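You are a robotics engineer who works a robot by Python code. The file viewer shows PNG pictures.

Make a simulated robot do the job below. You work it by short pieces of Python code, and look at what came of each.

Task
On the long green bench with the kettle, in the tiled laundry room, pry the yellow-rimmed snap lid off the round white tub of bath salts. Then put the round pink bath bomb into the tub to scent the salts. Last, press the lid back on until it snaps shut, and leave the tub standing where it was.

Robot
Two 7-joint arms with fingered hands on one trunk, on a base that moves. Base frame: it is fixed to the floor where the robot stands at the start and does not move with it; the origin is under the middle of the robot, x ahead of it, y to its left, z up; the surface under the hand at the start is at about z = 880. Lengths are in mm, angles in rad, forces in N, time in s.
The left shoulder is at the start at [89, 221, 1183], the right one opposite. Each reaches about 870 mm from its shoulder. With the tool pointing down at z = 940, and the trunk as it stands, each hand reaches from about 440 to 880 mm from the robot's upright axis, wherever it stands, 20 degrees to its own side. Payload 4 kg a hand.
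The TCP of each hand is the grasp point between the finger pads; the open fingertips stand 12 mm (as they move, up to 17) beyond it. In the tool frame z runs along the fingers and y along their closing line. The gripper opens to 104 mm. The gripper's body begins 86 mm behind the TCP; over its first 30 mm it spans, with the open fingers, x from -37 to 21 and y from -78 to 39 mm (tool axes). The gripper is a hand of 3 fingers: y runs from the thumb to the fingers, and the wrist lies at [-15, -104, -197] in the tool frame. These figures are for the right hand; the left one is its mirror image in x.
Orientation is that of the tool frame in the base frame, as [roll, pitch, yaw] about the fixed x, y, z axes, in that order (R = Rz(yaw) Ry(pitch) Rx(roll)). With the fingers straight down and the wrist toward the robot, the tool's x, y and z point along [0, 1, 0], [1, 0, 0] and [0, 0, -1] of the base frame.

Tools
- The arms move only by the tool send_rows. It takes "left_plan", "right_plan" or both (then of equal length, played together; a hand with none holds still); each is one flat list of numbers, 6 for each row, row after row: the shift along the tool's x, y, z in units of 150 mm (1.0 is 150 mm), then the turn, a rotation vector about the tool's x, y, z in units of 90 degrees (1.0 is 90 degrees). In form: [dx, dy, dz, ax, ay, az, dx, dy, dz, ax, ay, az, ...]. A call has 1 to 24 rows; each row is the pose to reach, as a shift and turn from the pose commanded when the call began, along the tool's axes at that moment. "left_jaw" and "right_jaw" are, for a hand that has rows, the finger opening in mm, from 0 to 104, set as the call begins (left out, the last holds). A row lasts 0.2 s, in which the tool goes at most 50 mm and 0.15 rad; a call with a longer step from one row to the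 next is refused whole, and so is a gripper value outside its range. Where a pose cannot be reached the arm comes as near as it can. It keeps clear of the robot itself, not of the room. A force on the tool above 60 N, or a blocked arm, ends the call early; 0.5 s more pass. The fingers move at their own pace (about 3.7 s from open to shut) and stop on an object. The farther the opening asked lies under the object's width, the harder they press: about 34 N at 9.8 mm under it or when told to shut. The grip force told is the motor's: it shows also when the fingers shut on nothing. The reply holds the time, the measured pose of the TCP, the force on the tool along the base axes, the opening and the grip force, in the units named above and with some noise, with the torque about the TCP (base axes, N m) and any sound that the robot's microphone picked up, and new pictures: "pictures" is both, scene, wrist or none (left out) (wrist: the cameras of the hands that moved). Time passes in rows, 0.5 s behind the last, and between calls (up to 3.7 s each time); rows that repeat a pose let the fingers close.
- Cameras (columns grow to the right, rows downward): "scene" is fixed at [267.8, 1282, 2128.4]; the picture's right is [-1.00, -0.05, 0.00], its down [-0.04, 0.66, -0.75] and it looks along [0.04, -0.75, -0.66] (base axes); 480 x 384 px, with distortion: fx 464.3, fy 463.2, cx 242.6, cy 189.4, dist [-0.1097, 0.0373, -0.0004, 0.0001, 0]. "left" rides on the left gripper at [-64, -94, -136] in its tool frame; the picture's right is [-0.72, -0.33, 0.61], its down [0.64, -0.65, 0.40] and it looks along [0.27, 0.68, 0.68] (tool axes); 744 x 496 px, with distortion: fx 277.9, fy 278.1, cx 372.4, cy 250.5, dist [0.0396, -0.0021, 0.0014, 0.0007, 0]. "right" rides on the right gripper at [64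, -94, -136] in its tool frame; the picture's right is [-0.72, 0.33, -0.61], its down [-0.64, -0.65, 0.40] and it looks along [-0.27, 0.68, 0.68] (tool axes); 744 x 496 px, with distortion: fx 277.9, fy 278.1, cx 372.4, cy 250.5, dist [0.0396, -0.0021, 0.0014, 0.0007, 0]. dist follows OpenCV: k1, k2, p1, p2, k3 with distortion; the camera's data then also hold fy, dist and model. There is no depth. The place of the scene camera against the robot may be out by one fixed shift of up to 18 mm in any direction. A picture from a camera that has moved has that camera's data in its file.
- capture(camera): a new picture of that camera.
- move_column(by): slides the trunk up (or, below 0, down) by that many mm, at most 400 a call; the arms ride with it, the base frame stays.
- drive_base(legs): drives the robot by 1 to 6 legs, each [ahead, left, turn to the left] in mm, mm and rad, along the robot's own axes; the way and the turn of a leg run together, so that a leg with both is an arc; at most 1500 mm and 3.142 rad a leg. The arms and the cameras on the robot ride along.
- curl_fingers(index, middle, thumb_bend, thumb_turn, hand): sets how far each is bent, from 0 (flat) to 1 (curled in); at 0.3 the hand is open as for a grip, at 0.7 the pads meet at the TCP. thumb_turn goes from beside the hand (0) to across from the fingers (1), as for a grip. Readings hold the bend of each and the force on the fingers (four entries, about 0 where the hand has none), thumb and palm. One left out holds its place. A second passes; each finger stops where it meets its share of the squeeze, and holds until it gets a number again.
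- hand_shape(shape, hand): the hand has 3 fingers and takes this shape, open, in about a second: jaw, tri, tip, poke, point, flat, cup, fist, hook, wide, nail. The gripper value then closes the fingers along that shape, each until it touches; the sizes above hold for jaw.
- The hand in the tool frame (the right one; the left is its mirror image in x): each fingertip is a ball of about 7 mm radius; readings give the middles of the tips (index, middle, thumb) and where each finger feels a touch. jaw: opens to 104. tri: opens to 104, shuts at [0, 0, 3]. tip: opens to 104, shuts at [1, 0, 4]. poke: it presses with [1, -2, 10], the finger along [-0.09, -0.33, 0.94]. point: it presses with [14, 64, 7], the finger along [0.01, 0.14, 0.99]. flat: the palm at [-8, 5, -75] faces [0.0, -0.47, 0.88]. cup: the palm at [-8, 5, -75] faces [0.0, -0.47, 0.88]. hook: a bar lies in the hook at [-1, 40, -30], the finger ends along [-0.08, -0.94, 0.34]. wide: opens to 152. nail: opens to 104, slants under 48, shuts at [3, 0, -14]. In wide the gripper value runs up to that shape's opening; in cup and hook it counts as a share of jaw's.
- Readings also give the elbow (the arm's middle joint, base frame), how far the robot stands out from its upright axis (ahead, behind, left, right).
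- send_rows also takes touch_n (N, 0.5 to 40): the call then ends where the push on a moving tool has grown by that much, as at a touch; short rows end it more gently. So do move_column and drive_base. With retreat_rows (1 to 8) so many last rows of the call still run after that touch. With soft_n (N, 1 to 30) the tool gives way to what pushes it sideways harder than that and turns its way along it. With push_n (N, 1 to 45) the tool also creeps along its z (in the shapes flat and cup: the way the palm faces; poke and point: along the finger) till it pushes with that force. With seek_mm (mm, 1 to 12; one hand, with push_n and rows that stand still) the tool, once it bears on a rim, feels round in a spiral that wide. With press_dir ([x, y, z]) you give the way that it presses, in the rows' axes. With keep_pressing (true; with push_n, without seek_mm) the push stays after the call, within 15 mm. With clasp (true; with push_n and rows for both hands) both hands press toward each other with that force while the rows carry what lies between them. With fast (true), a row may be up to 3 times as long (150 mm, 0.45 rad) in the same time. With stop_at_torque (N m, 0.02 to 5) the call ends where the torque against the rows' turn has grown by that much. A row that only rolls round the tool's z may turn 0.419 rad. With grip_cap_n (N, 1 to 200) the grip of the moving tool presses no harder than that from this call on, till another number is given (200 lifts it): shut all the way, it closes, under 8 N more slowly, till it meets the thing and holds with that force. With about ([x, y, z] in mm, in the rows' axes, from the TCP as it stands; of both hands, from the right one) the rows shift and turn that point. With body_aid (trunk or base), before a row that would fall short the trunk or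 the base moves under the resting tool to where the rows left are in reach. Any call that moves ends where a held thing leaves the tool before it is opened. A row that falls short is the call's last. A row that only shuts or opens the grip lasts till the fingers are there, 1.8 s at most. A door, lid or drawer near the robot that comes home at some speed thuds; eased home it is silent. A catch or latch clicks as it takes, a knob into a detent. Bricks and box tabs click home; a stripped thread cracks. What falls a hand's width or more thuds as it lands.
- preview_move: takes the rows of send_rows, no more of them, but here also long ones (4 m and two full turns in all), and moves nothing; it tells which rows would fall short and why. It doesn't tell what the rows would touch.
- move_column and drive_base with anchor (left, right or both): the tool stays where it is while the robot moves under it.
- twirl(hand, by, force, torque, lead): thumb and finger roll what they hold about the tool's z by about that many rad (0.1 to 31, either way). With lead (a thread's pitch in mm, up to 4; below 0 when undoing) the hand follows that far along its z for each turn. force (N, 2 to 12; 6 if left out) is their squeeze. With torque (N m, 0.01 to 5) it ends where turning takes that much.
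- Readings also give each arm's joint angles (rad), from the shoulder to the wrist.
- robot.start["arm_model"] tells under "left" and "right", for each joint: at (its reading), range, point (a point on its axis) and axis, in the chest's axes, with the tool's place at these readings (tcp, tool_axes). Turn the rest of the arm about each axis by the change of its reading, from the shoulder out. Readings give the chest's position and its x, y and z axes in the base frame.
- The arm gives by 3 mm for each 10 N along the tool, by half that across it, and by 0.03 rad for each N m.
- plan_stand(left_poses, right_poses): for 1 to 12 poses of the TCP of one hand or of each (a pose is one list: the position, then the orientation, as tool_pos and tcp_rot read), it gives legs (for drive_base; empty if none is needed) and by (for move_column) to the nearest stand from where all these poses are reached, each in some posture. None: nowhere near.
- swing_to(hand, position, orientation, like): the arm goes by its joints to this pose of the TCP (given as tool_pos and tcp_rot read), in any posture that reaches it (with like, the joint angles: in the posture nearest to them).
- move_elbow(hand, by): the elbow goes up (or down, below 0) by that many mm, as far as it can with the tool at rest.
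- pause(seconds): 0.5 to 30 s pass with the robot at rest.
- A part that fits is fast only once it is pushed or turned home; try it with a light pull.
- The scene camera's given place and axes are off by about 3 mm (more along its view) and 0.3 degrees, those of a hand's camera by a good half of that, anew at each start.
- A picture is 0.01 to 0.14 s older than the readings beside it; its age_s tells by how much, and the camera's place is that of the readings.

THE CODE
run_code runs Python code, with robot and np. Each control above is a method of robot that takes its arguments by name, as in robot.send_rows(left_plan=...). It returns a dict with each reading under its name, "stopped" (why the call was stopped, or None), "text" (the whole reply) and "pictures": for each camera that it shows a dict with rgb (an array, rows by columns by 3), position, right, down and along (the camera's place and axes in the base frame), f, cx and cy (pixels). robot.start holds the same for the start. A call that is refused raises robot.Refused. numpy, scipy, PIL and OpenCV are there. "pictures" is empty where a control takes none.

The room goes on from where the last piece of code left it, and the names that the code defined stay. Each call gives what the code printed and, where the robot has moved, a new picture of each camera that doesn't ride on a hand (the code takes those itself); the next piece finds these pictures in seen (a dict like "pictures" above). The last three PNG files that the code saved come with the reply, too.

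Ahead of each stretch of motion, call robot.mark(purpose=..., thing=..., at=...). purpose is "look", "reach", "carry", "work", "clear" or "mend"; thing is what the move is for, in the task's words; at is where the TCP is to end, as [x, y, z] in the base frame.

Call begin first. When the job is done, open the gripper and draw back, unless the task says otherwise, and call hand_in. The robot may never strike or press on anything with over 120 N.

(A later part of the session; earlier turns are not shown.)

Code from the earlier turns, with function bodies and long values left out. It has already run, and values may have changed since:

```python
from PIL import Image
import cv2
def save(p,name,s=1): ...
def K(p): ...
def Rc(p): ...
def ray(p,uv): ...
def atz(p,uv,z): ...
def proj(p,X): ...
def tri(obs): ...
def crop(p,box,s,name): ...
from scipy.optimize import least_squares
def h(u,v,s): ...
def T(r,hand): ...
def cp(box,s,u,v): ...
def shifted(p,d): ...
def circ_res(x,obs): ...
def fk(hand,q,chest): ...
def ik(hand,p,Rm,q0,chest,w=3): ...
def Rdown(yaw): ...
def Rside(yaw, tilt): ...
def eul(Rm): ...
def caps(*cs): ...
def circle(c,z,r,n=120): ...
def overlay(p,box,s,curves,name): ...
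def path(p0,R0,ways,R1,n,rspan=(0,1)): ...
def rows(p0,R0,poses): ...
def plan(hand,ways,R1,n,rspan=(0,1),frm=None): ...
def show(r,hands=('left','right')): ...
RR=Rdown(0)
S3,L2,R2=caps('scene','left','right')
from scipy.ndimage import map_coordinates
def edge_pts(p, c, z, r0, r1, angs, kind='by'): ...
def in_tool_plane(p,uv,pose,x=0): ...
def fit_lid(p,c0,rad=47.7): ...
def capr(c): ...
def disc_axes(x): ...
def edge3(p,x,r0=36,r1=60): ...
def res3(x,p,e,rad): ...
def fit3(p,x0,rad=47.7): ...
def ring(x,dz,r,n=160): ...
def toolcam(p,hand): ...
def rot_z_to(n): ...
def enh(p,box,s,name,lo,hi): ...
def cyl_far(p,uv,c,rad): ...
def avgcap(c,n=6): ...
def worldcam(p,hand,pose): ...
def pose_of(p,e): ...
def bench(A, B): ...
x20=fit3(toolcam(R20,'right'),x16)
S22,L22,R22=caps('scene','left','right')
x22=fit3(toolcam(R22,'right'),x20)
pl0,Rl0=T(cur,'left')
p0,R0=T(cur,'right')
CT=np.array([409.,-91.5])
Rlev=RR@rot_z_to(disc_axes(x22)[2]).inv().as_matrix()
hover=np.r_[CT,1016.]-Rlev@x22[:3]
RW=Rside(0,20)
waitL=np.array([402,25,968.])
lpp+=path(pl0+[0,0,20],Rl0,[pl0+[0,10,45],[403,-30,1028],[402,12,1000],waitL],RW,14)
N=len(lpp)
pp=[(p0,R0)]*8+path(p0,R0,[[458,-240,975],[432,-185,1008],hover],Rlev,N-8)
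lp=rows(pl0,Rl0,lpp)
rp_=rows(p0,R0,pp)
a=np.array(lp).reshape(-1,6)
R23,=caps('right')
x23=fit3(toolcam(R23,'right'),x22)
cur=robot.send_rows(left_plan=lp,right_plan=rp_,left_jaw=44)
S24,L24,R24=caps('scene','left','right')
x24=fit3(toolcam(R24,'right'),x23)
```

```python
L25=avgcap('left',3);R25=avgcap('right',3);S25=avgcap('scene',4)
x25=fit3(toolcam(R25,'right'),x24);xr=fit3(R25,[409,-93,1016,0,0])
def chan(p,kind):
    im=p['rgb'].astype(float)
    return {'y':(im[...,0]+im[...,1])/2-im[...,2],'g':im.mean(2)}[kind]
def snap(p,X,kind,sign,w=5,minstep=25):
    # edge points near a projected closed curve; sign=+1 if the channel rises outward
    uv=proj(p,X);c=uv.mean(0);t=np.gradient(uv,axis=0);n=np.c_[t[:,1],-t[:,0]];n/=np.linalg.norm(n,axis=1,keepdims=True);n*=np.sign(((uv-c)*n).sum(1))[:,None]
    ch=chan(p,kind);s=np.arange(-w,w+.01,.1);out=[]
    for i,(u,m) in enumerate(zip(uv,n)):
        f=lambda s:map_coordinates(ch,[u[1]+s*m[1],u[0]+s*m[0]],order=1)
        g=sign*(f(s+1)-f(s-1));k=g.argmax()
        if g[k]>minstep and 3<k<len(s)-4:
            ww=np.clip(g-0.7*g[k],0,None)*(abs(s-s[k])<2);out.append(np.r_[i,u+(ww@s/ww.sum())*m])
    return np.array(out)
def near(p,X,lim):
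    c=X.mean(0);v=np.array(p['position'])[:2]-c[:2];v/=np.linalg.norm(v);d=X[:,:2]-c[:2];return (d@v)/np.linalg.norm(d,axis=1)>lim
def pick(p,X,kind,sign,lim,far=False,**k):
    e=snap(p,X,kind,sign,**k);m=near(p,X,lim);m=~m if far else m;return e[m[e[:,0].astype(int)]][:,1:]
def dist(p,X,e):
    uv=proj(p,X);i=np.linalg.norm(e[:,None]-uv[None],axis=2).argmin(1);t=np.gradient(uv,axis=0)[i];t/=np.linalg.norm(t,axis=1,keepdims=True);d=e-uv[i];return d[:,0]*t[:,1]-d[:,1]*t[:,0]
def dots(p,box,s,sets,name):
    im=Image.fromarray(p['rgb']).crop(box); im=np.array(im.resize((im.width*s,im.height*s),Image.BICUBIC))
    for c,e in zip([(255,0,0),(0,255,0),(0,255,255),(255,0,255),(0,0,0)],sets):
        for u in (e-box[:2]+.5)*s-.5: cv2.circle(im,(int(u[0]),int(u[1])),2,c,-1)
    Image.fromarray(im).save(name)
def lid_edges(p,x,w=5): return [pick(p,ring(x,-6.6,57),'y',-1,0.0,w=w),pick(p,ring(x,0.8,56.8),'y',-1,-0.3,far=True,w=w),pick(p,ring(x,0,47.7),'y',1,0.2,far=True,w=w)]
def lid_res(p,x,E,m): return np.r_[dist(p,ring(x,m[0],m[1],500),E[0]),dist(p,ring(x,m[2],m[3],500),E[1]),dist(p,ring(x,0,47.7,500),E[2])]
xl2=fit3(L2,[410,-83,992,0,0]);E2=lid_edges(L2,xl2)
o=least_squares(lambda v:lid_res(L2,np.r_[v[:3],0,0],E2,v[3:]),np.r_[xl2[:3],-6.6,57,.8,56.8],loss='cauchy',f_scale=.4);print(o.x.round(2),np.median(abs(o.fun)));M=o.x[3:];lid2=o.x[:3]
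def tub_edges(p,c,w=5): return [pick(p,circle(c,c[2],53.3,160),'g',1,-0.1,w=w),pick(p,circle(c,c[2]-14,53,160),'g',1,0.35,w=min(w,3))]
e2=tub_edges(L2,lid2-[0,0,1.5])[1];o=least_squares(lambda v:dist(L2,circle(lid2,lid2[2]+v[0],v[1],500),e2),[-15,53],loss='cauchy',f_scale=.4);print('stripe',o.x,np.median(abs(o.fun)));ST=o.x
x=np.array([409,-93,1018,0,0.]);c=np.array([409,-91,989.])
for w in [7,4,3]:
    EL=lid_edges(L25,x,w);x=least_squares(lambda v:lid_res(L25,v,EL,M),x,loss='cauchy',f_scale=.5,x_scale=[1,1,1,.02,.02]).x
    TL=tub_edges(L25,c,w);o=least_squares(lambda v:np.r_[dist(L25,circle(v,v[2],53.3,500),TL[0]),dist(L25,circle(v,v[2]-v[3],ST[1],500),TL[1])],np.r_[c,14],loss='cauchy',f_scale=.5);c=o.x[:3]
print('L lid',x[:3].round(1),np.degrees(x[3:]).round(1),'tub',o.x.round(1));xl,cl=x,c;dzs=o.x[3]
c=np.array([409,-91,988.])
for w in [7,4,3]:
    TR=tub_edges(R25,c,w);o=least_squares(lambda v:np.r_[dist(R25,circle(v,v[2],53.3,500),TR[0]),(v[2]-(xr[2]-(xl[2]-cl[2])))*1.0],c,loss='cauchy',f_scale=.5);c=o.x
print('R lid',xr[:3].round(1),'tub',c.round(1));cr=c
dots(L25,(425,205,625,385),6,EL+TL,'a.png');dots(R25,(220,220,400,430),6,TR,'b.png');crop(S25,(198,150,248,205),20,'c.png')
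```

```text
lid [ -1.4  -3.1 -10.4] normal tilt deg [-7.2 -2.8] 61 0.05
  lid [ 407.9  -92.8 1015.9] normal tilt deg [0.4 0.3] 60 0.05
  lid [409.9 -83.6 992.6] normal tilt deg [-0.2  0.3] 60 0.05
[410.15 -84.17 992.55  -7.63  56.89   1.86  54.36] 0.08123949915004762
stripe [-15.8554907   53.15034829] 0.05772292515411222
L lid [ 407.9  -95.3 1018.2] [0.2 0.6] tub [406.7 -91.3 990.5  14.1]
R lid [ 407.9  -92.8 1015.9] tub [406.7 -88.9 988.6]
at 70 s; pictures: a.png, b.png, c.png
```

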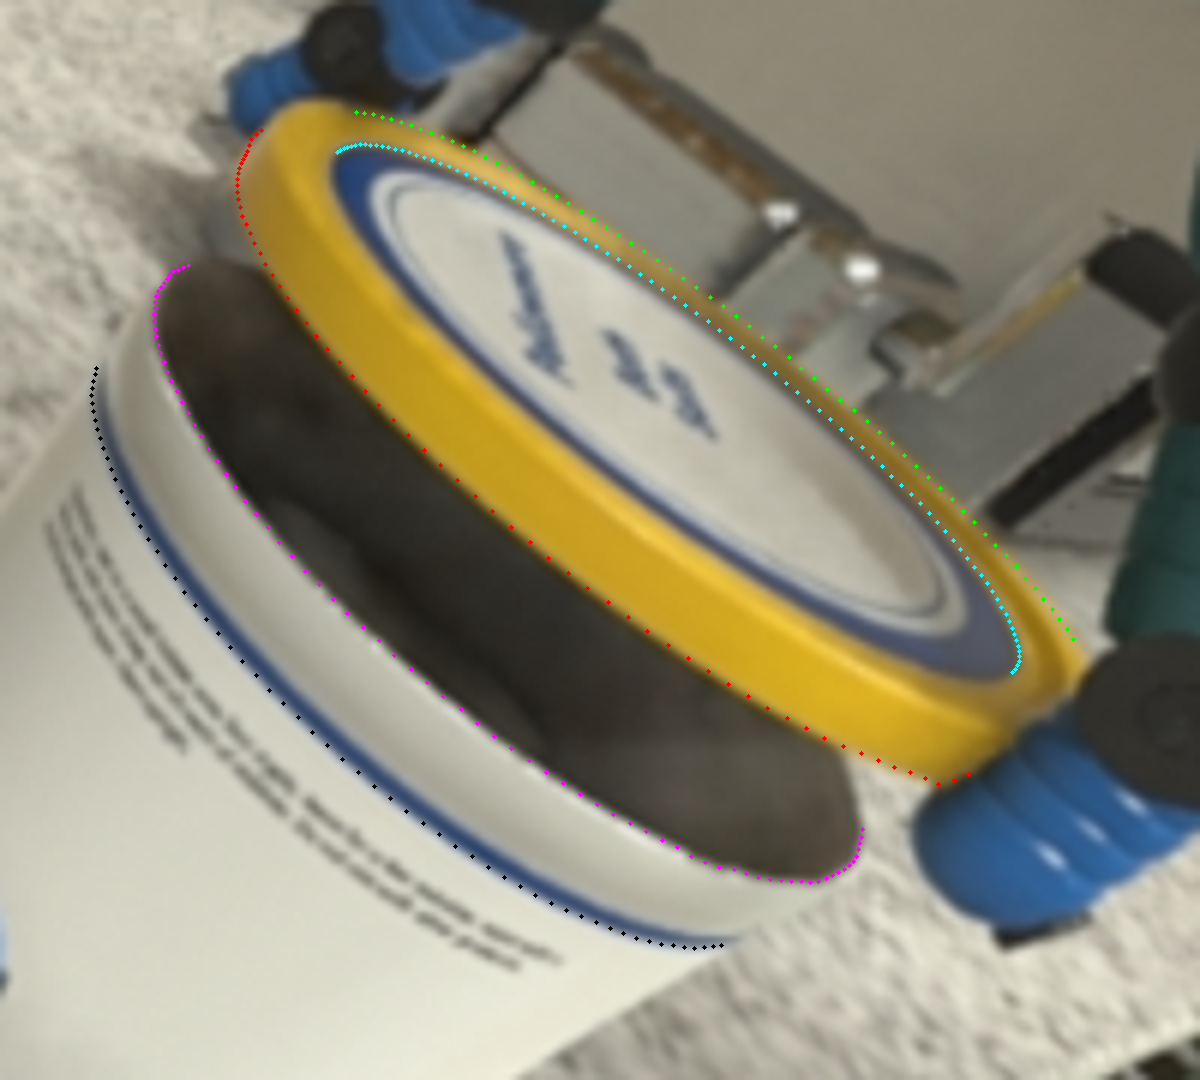

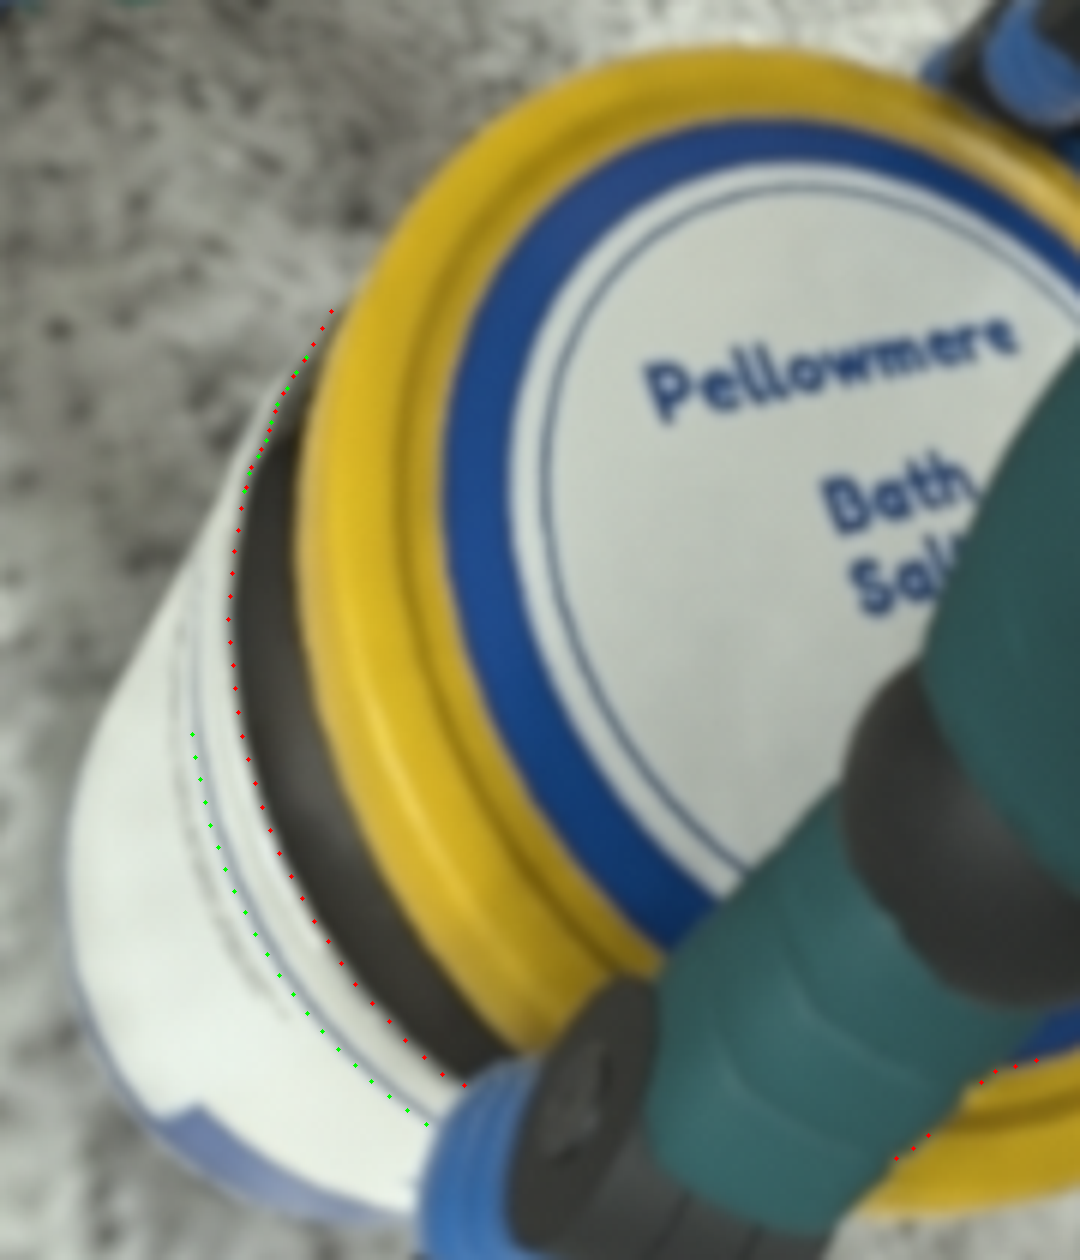

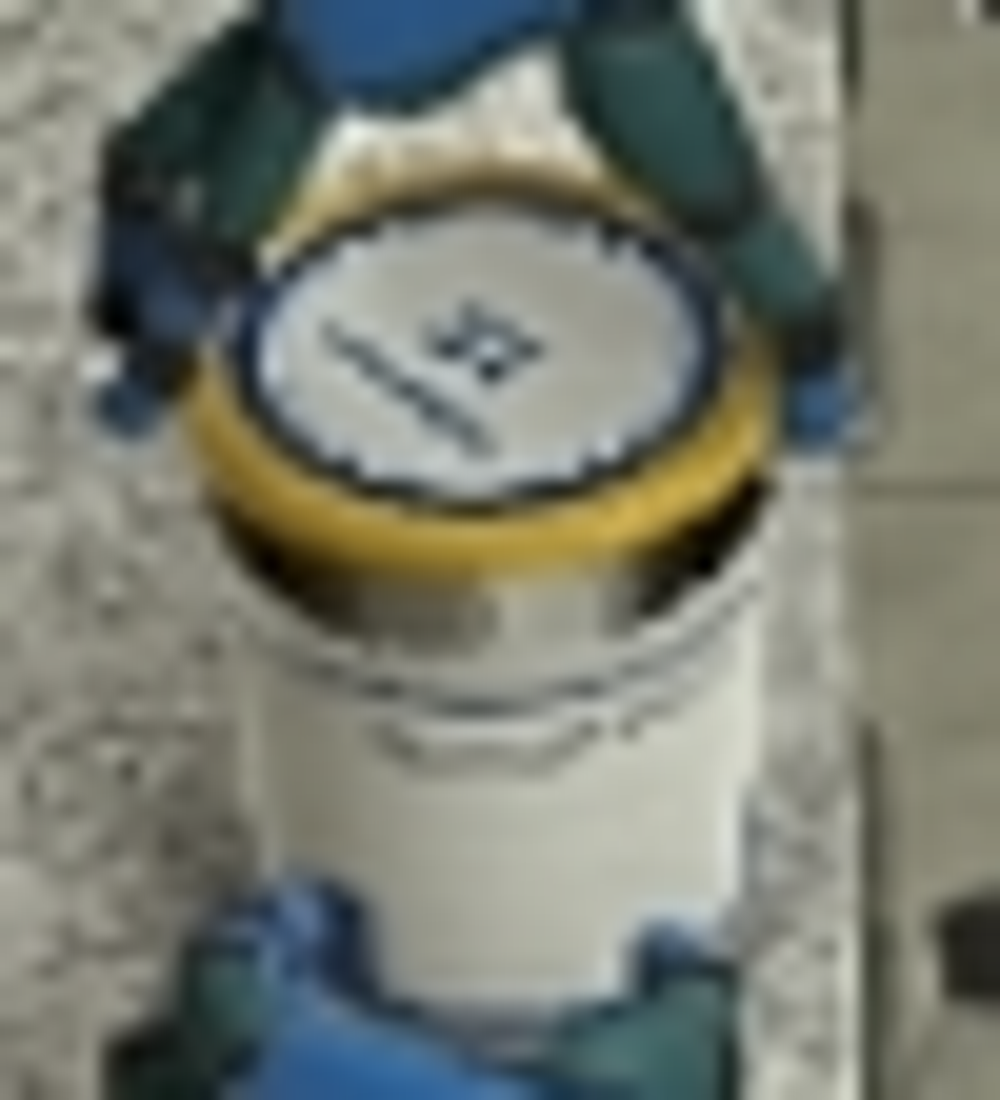

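```python
def rel(hand,dlist):
    _,R0=T(cur,hand);return [float(x) for d in dlist for x in list(R0.T@np.array(d,float)/150)+[0,0,0]]
def measureL(p,x,c,rim=True):
    x=np.array(x,float);c=np.array(c,float)
    for w in [6,4,3]:
        EL=lid_edges(p,x,w);x=least_squares(lambda v:lid_res(p,v,EL,M),x,loss='cauchy',f_scale=.5,x_scale=[1,1,1,.02,.02]).x
        e=pick(p,circle(c,c[2]-dzs,ST[1],160),'g',1,0.35,w=3)
        c=np.r_[least_squares(lambda v:dist(p,circle(v,c[2]-dzs,ST[1],500),e),c[:2],loss='cauchy',f_scale=.5).x,c[2]]
    print('lid',x[:3].round(1),'tilt',np.degrees(x[3:]).round(1),'tub',c.round(1),'lid-tub',(x[:3]-c).round(1));return x,c,EL+[e]
p0,_=T(cur,'right');d=np.array([-1.2,4.0,-17.5])
robot.mark(purpose='carry',thing='yellow-rimmed snap lid',at=(p0+d).tolist())
cur=robot.send_rows(right_plan=rel('right',[d*[.5,.5,.2],d*[1,1,.55],d*[1,1,.85],d]));show(cur,('right',))
L26,R26=caps('left','right');x26=fit3(toolcam(R26,'right'),x25)
xl,cl,es=measureL(L26,xl+np.r_[d,0,0],cl);dots(L26,(425,215,625,395),6,es,'a.png');crop(R26,(220,220,460,440),5,'b.png')
```

```text
stopped: None
clock: 71.2
right_tool_pos: [408.6, -87.5, 988.0]
right_tcp_rot: [3.1, -0.119, 1.571]
right_force: [0.0, -0.3, 0.3]
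right_ft_torque: [0.0, 0.02, 0.02]
right_grip_width: 113.3
right_grasp_force: 6.1
right_shape: wide
right_bend: [0.26, 0.29, 0.07, 0.97]
right_finger forces: [6.5, 2.3, 0.1, 0.0, 8.7, 0.0]
right_fingertips: [[6.9, 64.0, 0.7], [-11.4, 60.3, 3.0], [1.3, -66.0, -2.6]]
right_touch: [[6.9, 55.0, -7.8], [-10.6, 56.1, -0.2], [0.5, -59.9, -9.6]]
right_joint angles: [1.297, 0.995, -1.173, 1.958, 0.925, -1.257, 1.363]
right_elbow: [153.6, -413.2, 1180.9]
right joints allow a turn about the tool's z of: [2.094, -3.665]
robot x, y, heading: [-187.8, -2.1, -0.004]
chest position: [-188.5, -0.2, 1169.0]
  lid [ -1.4  -3.1 -10.3] normal tilt deg [-7.2 -2.8] 62 0.05
lid [405.6 -91.9 999. ] tilt [0.1 0.6] tub [406.2 -89.2 990.5] lid-tub [-0.6 -2.7  8.6]
at 71 s; pictures: scene, a.png, b.png
```

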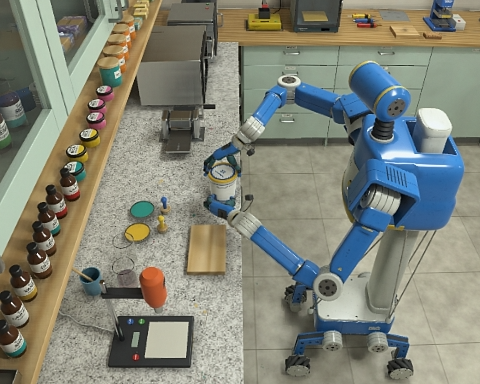

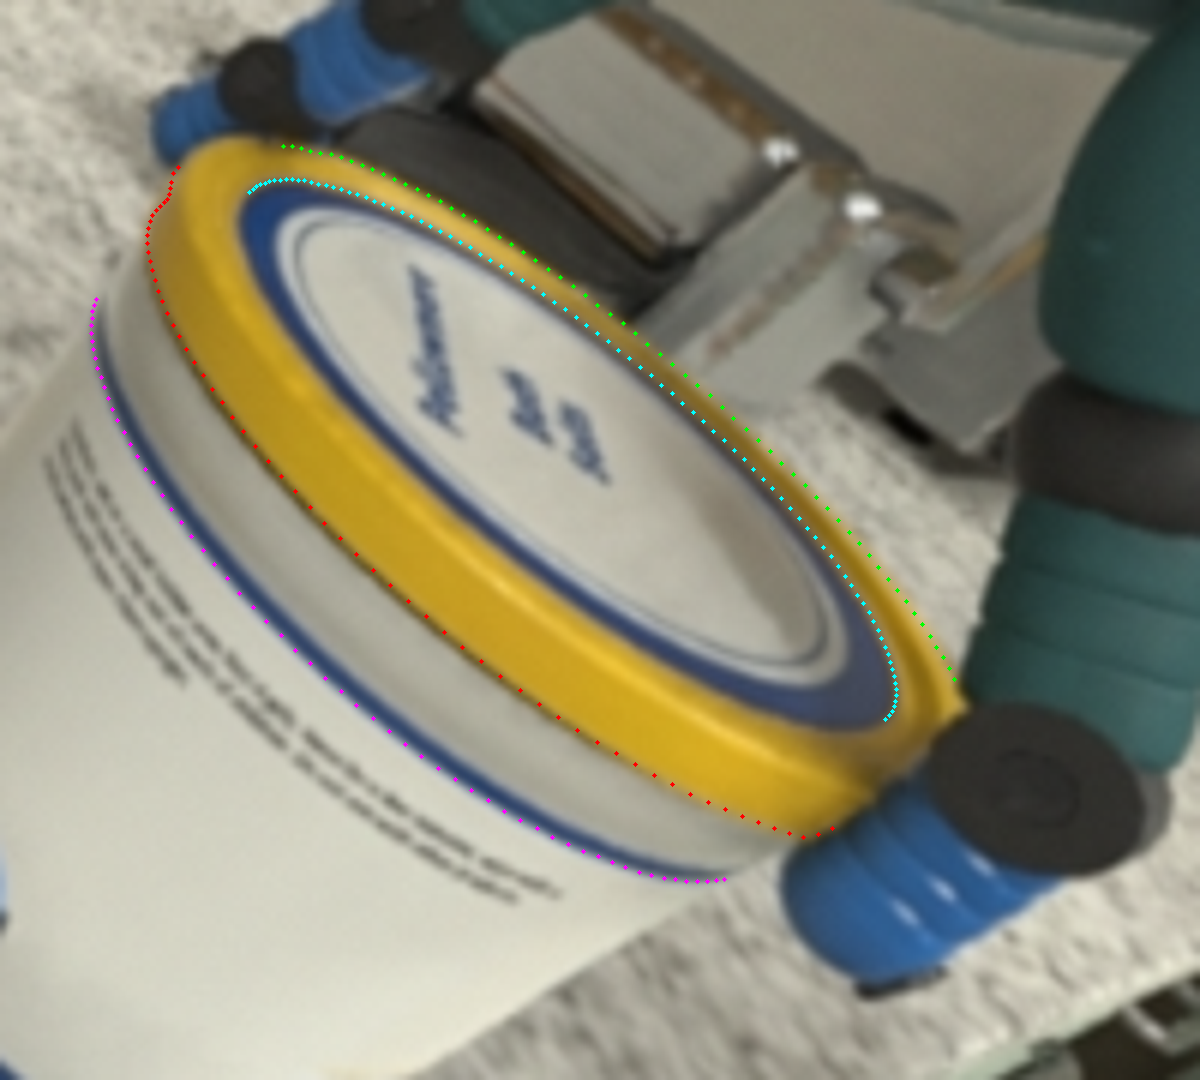

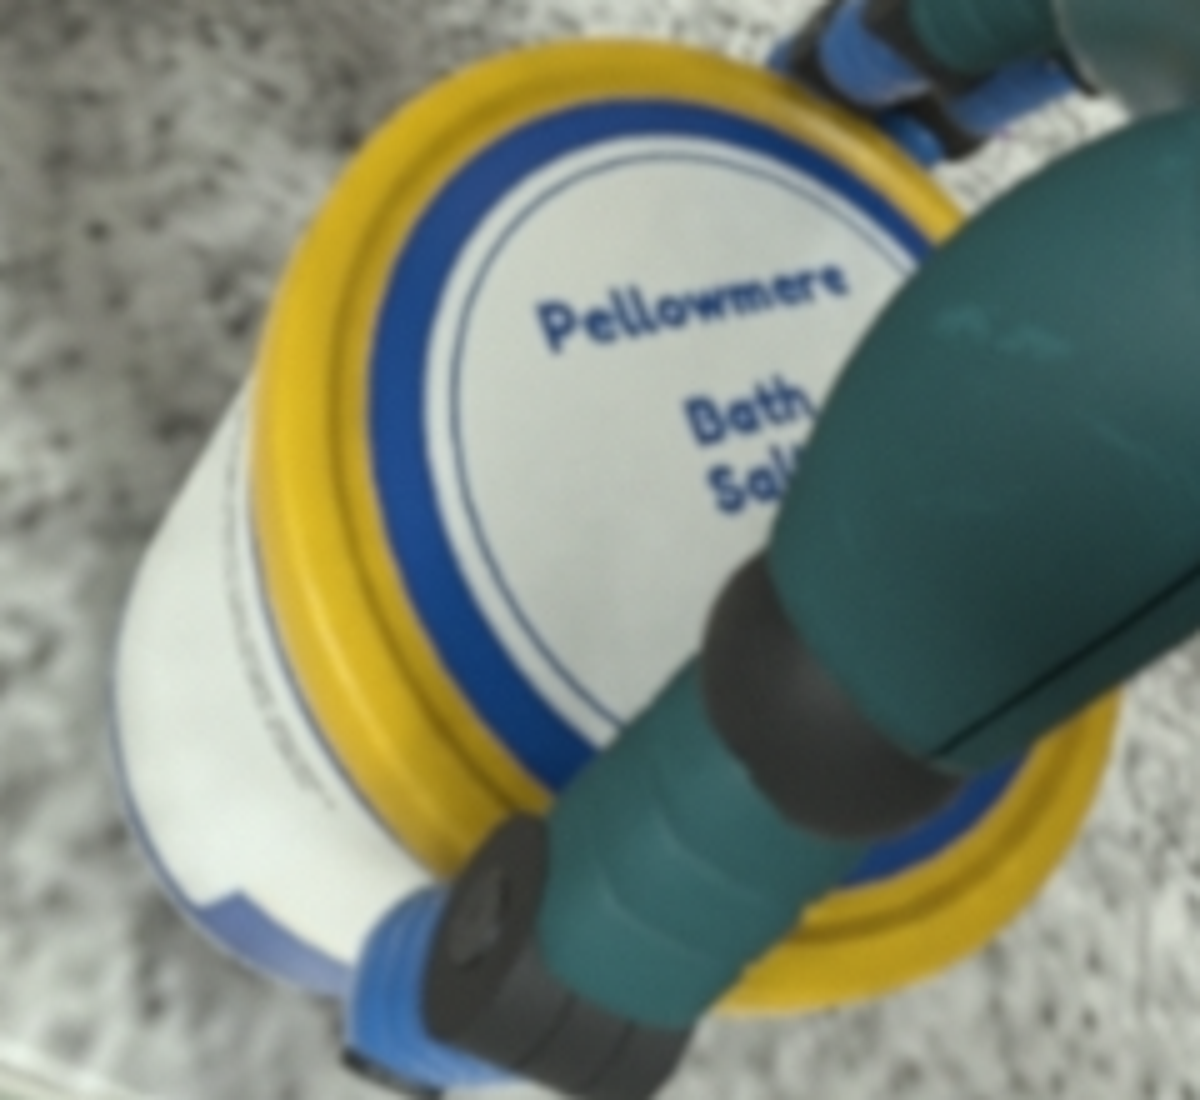

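```python
def asL(p):
    q=dict(L25);q['rgb']=p['rgb'];return q
print((L26['position']-L25['position']).round(1))
c25=np.array([406.7,-91.3,990.5])
L27=asL(avgcap('left',3))
xl,cl,es=measureL(L27,xl,c25)
R27=avgcap('right',3);xr=fit3(R27,[406,-89,998,0,0])
# tub foot in the right camera, now and before
def foot(p,c):
    for w in [6,3]:
        e=pick(p,circle(c,886,46.5,160),'g',-1,0.2,w=w);c=least_squares(lambda v:dist(p,circle(v,886,46.5,500),e),c,loss='cauchy',f_scale=.4).x
    return c.round(1)
print(foot(R25,np.array([407,-89.])),cr.round(1),foot(R27,np.array([407,-89.])))
```

```text
[-0.4 -0.1 -1.6]
lid [ 406.1  -91.7 1000.7] tilt [0.1 0.6] tub [407.9 -91.8 990.5] lid-tub [-1.8  0.1 10.2]
  lid [405.4 -90.2 997.6] normal tilt deg [0.4 0.3] 58 0.04
[407.9 -86. ] [406.7 -88.9 988.6] [408.9 -87. ]
at 74 s; pictures: none, as the robot has not moved
```

```python
p0,_=T(cur,'right');d=np.array([1.9,0.1,-9.5])
robot.mark(purpose='carry',thing='yellow-rimmed snap lid',at=(p0+d).tolist())
cur=robot.send_rows(right_plan=rel('right',[[1.9,.1,-1],[1.9,.1,-3],[1.9,.1,-5.5],[1.9,.1,-7.5],d]),touch_n=3.5);show(cur,('right',))
L28,R28=caps('left','right');x28=fit3(toolcam(R28,'right'),x26)
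xl,cl,es=measureL(asL(L28),xl+np.r_[1.9,0,-6,0,0],cl);dots(L28,(425,215,625,395),6,es,'a.png');crop(R28,(220,220,460,440),5,'b.png')
```

```text
stopped: stopped in row 5 (right hand): the force on the tool changed by as much as was asked; the commanded pose now lies on the row's line, as far along as the tool got
clock: 75.9
right_tool_pos: [410.7, -85.9, 982.1]
right_tcp_rot: [3.1, -0.119, 1.571]
right_force: [0.6, -0.2, 1.9]
right_ft_torque: [0.01, 0.0, -0.03]
right_grip_width: 112.1
right_grasp_force: 6.0
right_shape: wide
right_bend: [0.26, 0.29, 0.11, 0.97]
right_finger forces: [8.0, 2.3, 0.1, 0.1, 9.6, 0.1]
right_fingertips: [[6.8, 64.2, 1.8], [-10.5, 61.0, 2.4], [-0.3, -65.9, -2.1]]
right_touch: [[5.9, 55.1, -8.2], [-8.9, 56.7, -0.2], [-0.4, -58.4, -11.3]]
right_joint angles: [1.286, 0.984, -1.178, 1.948, 0.911, -1.25, 1.363]
right_elbow: [155.1, -411.4, 1174.7]
right joints allow a turn about the tool's z of: [2.094, -3.665]
robot x, y, heading: [-187.8, -2.1, -0.004]
chest position: [-188.8, -0.0, 1169.0]
stopped in row 5 (right hand): the force on the tool changed by as much as was asked; the commanded pose now lies on the row's line, as far along as the tool got
  lid [ -1.8  -2.8 -10.2] normal tilt deg [-6.7 -2.5] 56 0.04
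lid [408.2 -91.4 993.9] tilt [-0.1  0.1] tub [408.3 -91.7 990.5] lid-tub [-0.   0.3  3.4]
at 76 s; pictures: scene, a.png, b.png
```

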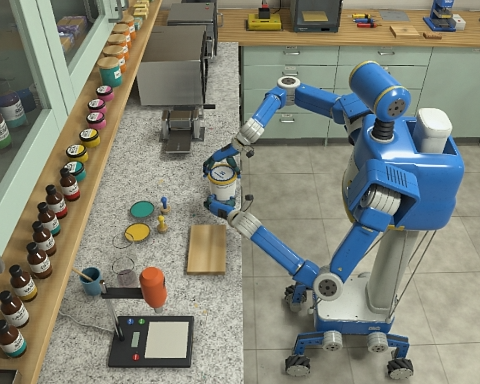

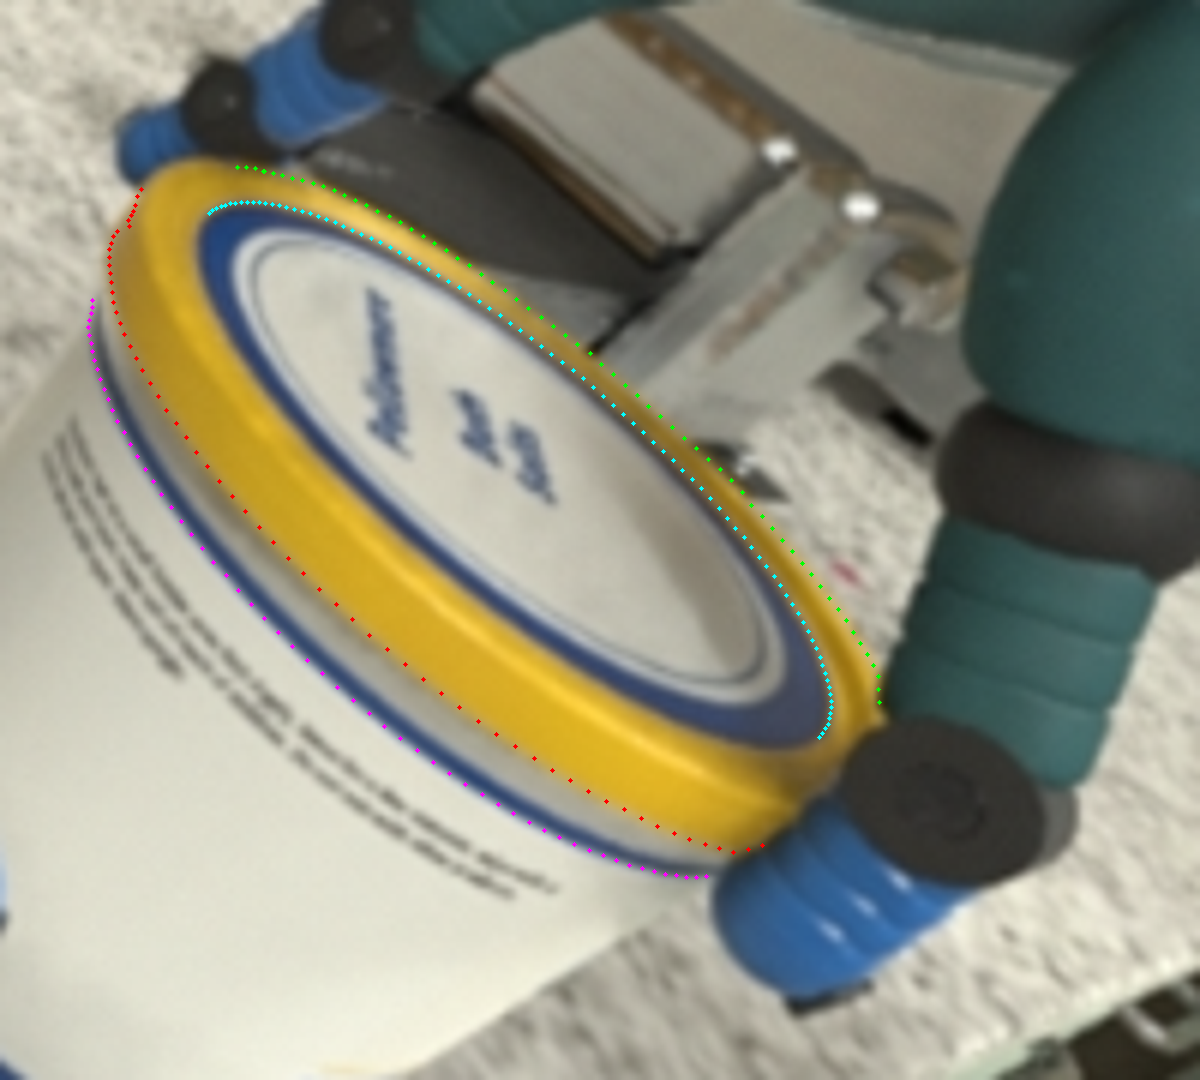

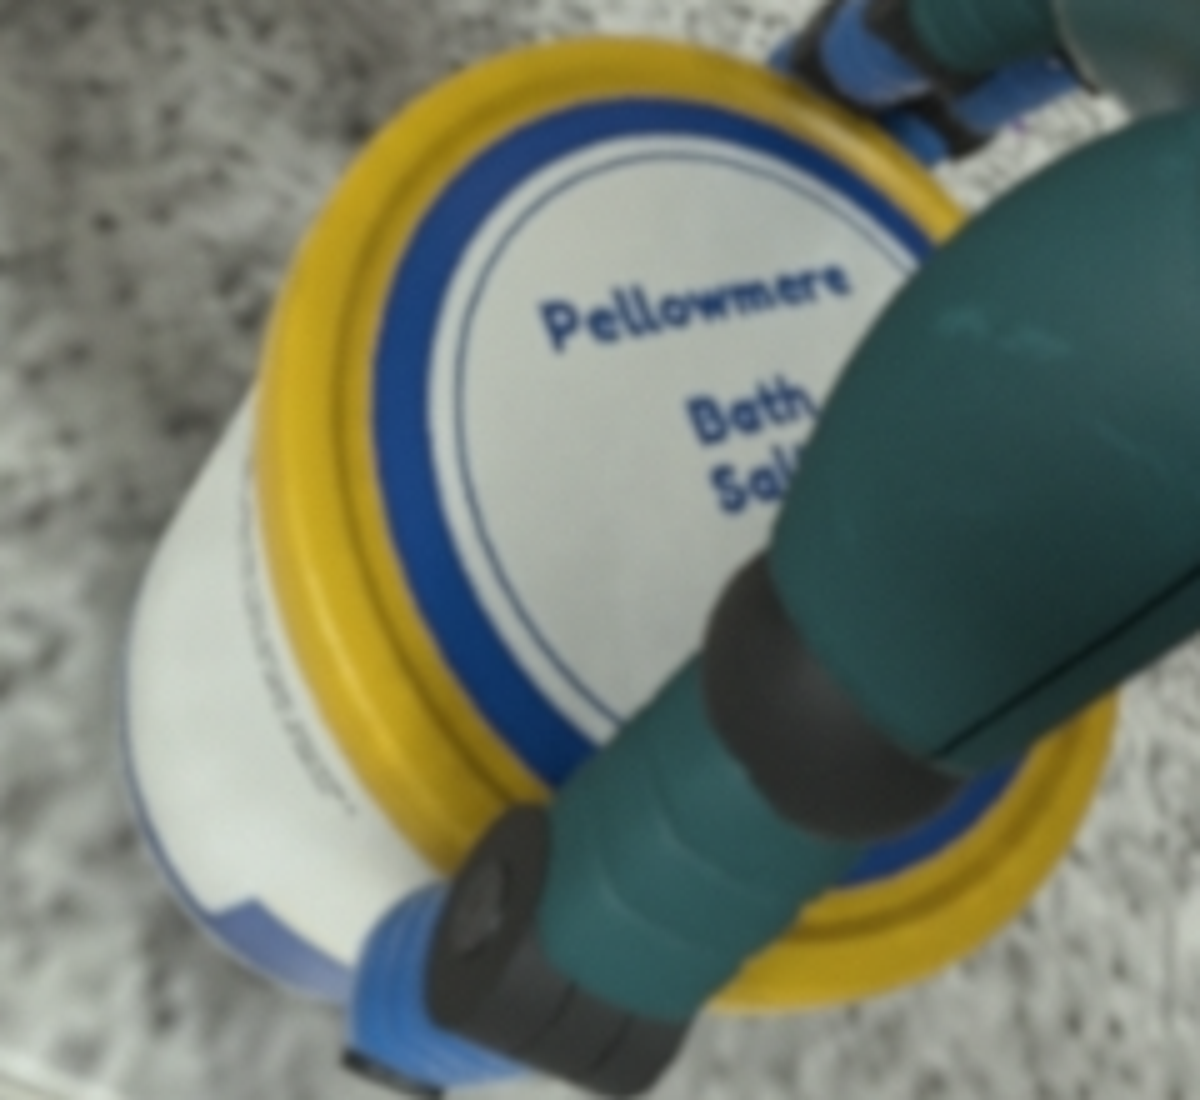

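```python
p0,R0=T(cur,'right');lidc=p0+R0@x28[:3];print(lidc)
top=np.array([lidc[0],lidc[1]+1,1011.])
robot.mark(purpose='reach',thing='top of the yellow-rimmed snap lid',at=top.tolist())
pp=[(p0,R0)]*2+path(p0,R0,[top],RR,5,(0.3,1))
cur=robot.send_rows(right_plan=rows(p0,R0,pp),right_jaw=128);show(cur,('right',))
L29,=caps('left');xl,cl,es=measureL(asL(L29),xl,cl);dots(L29,(425,195,645,395),5,es,'a.png')
assert cur['stopped'] is None and np.abs(xl[3:]).max()<.025 and np.abs((xl[:3]-cl)-[0,0,3]).max()<2 and max(cur['right_finger forces'])<1
robot.mark(purpose='work',thing='yellow-rimmed snap lid',at=[float(top[0]),float(top[1]),1001.])
cur=robot.send_rows(right_plan=rel('right',[[0,0,-z] for z in [0.3,.6,1,1.5,2.2,3,4,5]]),right_jaw=72);show(cur,('right',))
L30,R30=caps('left','right');x30=fit3(toolcam(R30,'right'),[-1,0,14,0,0]);xl,cl,es=measureL(asL(L30),xl,cl);dots(L30,(425,195,645,395),5,es,'a.png')
```

```text
[407.4361491  -88.85556824 991.9406628 ]
stopped: None
clock: 78.6
right_tool_pos: [406.8, -88.7, 1011.7]
right_tcp_rot: [-3.138, -0.001, 1.567]
right_force: [-0.5, 0.7, 0.1]
right_ft_torque: [-0.02, 0.03, 0.0]
right_grip_width: 128.3
right_grasp_force: 0.0
right_shape: wide
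right_bend: [0.23, 0.24, 0.0, 1.0]
right_finger forces: [0.0, 0.0, 0.0, 0.0, 0.0, 0.0]
right_fingertips: [[5.7, 70.6, -4.8], [-11.1, 71.2, -3.0], [-0.5, -70.5, -5.8]]
right_joint angles: [1.391, 0.949, -1.178, 1.909, 1.011, -1.398, 1.286]
right_elbow: [169.3, -395.8, 1198.2]
right joints allow a turn about the tool's z of: [2.269, -3.491]
robot x, y, heading: [-187.8, -2.1, -0.004]
chest position: [-188.5, 0.1, 1169.0]
lid [407.1 -91.  994.2] tilt [-0. -0.] tub [408.1 -91.9 990.5] lid-tub [-1.   0.9  3.7]
stopped: None
clock: 81.6
right_tool_pos: [408.1, -87.5, 1003.7]
right_tcp_rot: [-3.138, -0.001, 1.567]
right_force: [0.4, -0.4, 0.1]
right_ft_torque: [0.03, -0.02, 0.01]
right_grip_width: 73.4
right_grasp_force: 0.1
right_shape: wide
right_bend: [0.42, 0.42, 0.41, 0.99]
right_finger forces: [0.0, 0.1, 0.0, 0.0, 0.0, 0.1]
right_fingertips: [[6.1, 42.6, 3.9], [-11.1, 42.7, 3.0], [0.5, -44.3, 3.6]]
right_joint angles: [1.379, 0.942, -1.182, 1.906, 0.997, -1.391, 1.292]
right_elbow: [167.4, -392.5, 1194.1]
right joints allow a turn about the tool's z of: [2.269, -3.491]
robot x, y, heading: [-187.8, -2.1, -0.004]
chest position: [-188.5, 0.1, 1169.0]
  lid [-1.4 -1.1 14. ] normal tilt deg [0.5 0. ] 56 0.05
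lid [407.1 -91.4 994. ] tilt [0.1 0.1] tub [408.1 -91.8 990.5] lid-tub [-1.   0.4  3.5]
at 82 s; pictures: scene, a.png
```

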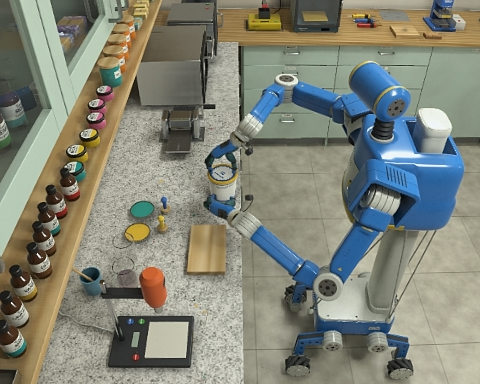

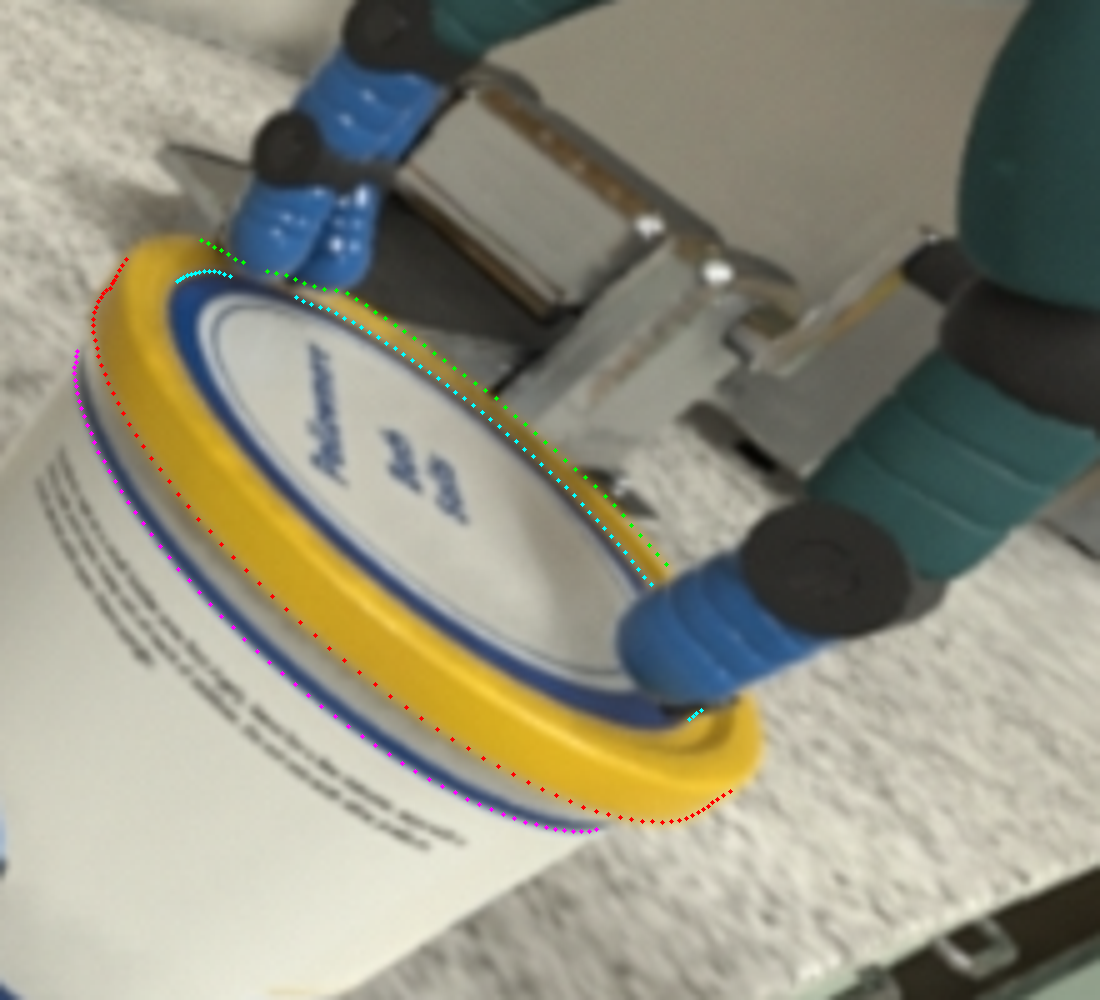

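```python
robot.mark(purpose='work',thing='yellow-rimmed snap lid',at=[408,-88,998])
cur=robot.send_rows(right_plan=[0]*42,push_n=32);show(cur,('right',))
L31,R31=caps('left','right');xl,cl,es=measureL(asL(L31),xl,cl);dots(L31,(425,195,645,395),5,es,'a.png');save(R31,'right.png',2)
```

```text
stopped: None
clock: 83.4
right_tool_pos: [408.1, -87.3, 1001.8]
right_tcp_rot: [3.13, -0.005, 1.563]
right_force: [1.9, -3.1, 30.6]
right_mean force: [1.27, -1.96, 20.82]
right_ft_torque: [-0.13, 0.21, -0.09]
right_grip_width: 71.9
right_grasp_force: 0.1
right_shape: wide
right_bend: [0.42, 0.43, 0.43, 0.99]
right_finger forces: [0.1, 14.2, 0.0, 0.0, 16.6, 0.0]
right_fingertips: [[6.1, 42.6, 3.9], [-11.1, 42.7, 3.0], [0.5, -44.3, 3.6]]
right_touch: [-, [-10.8, 42.9, 12.0], [3.4, -49.8, 11.1]]
right_joint angles: [1.365, 0.932, -1.183, 1.895, 0.969, -1.381, 1.297]
right_elbow: [167.7, -394.2, 1191.7]
right joints allow a turn about the tool's z of: [2.269, -3.491]
robot x, y, heading: [-187.8, -2.1, -0.004]
chest position: [-193.1, -0.7, 1168.0]
heard: snap
lid [410.3 -90.6 991.1] tilt [0.  0.2] tub [409.8 -88.4 990.5] lid-tub [ 0.5 -2.1  0.6]
at 84 s; pictures: scene, a.png, right.png
```

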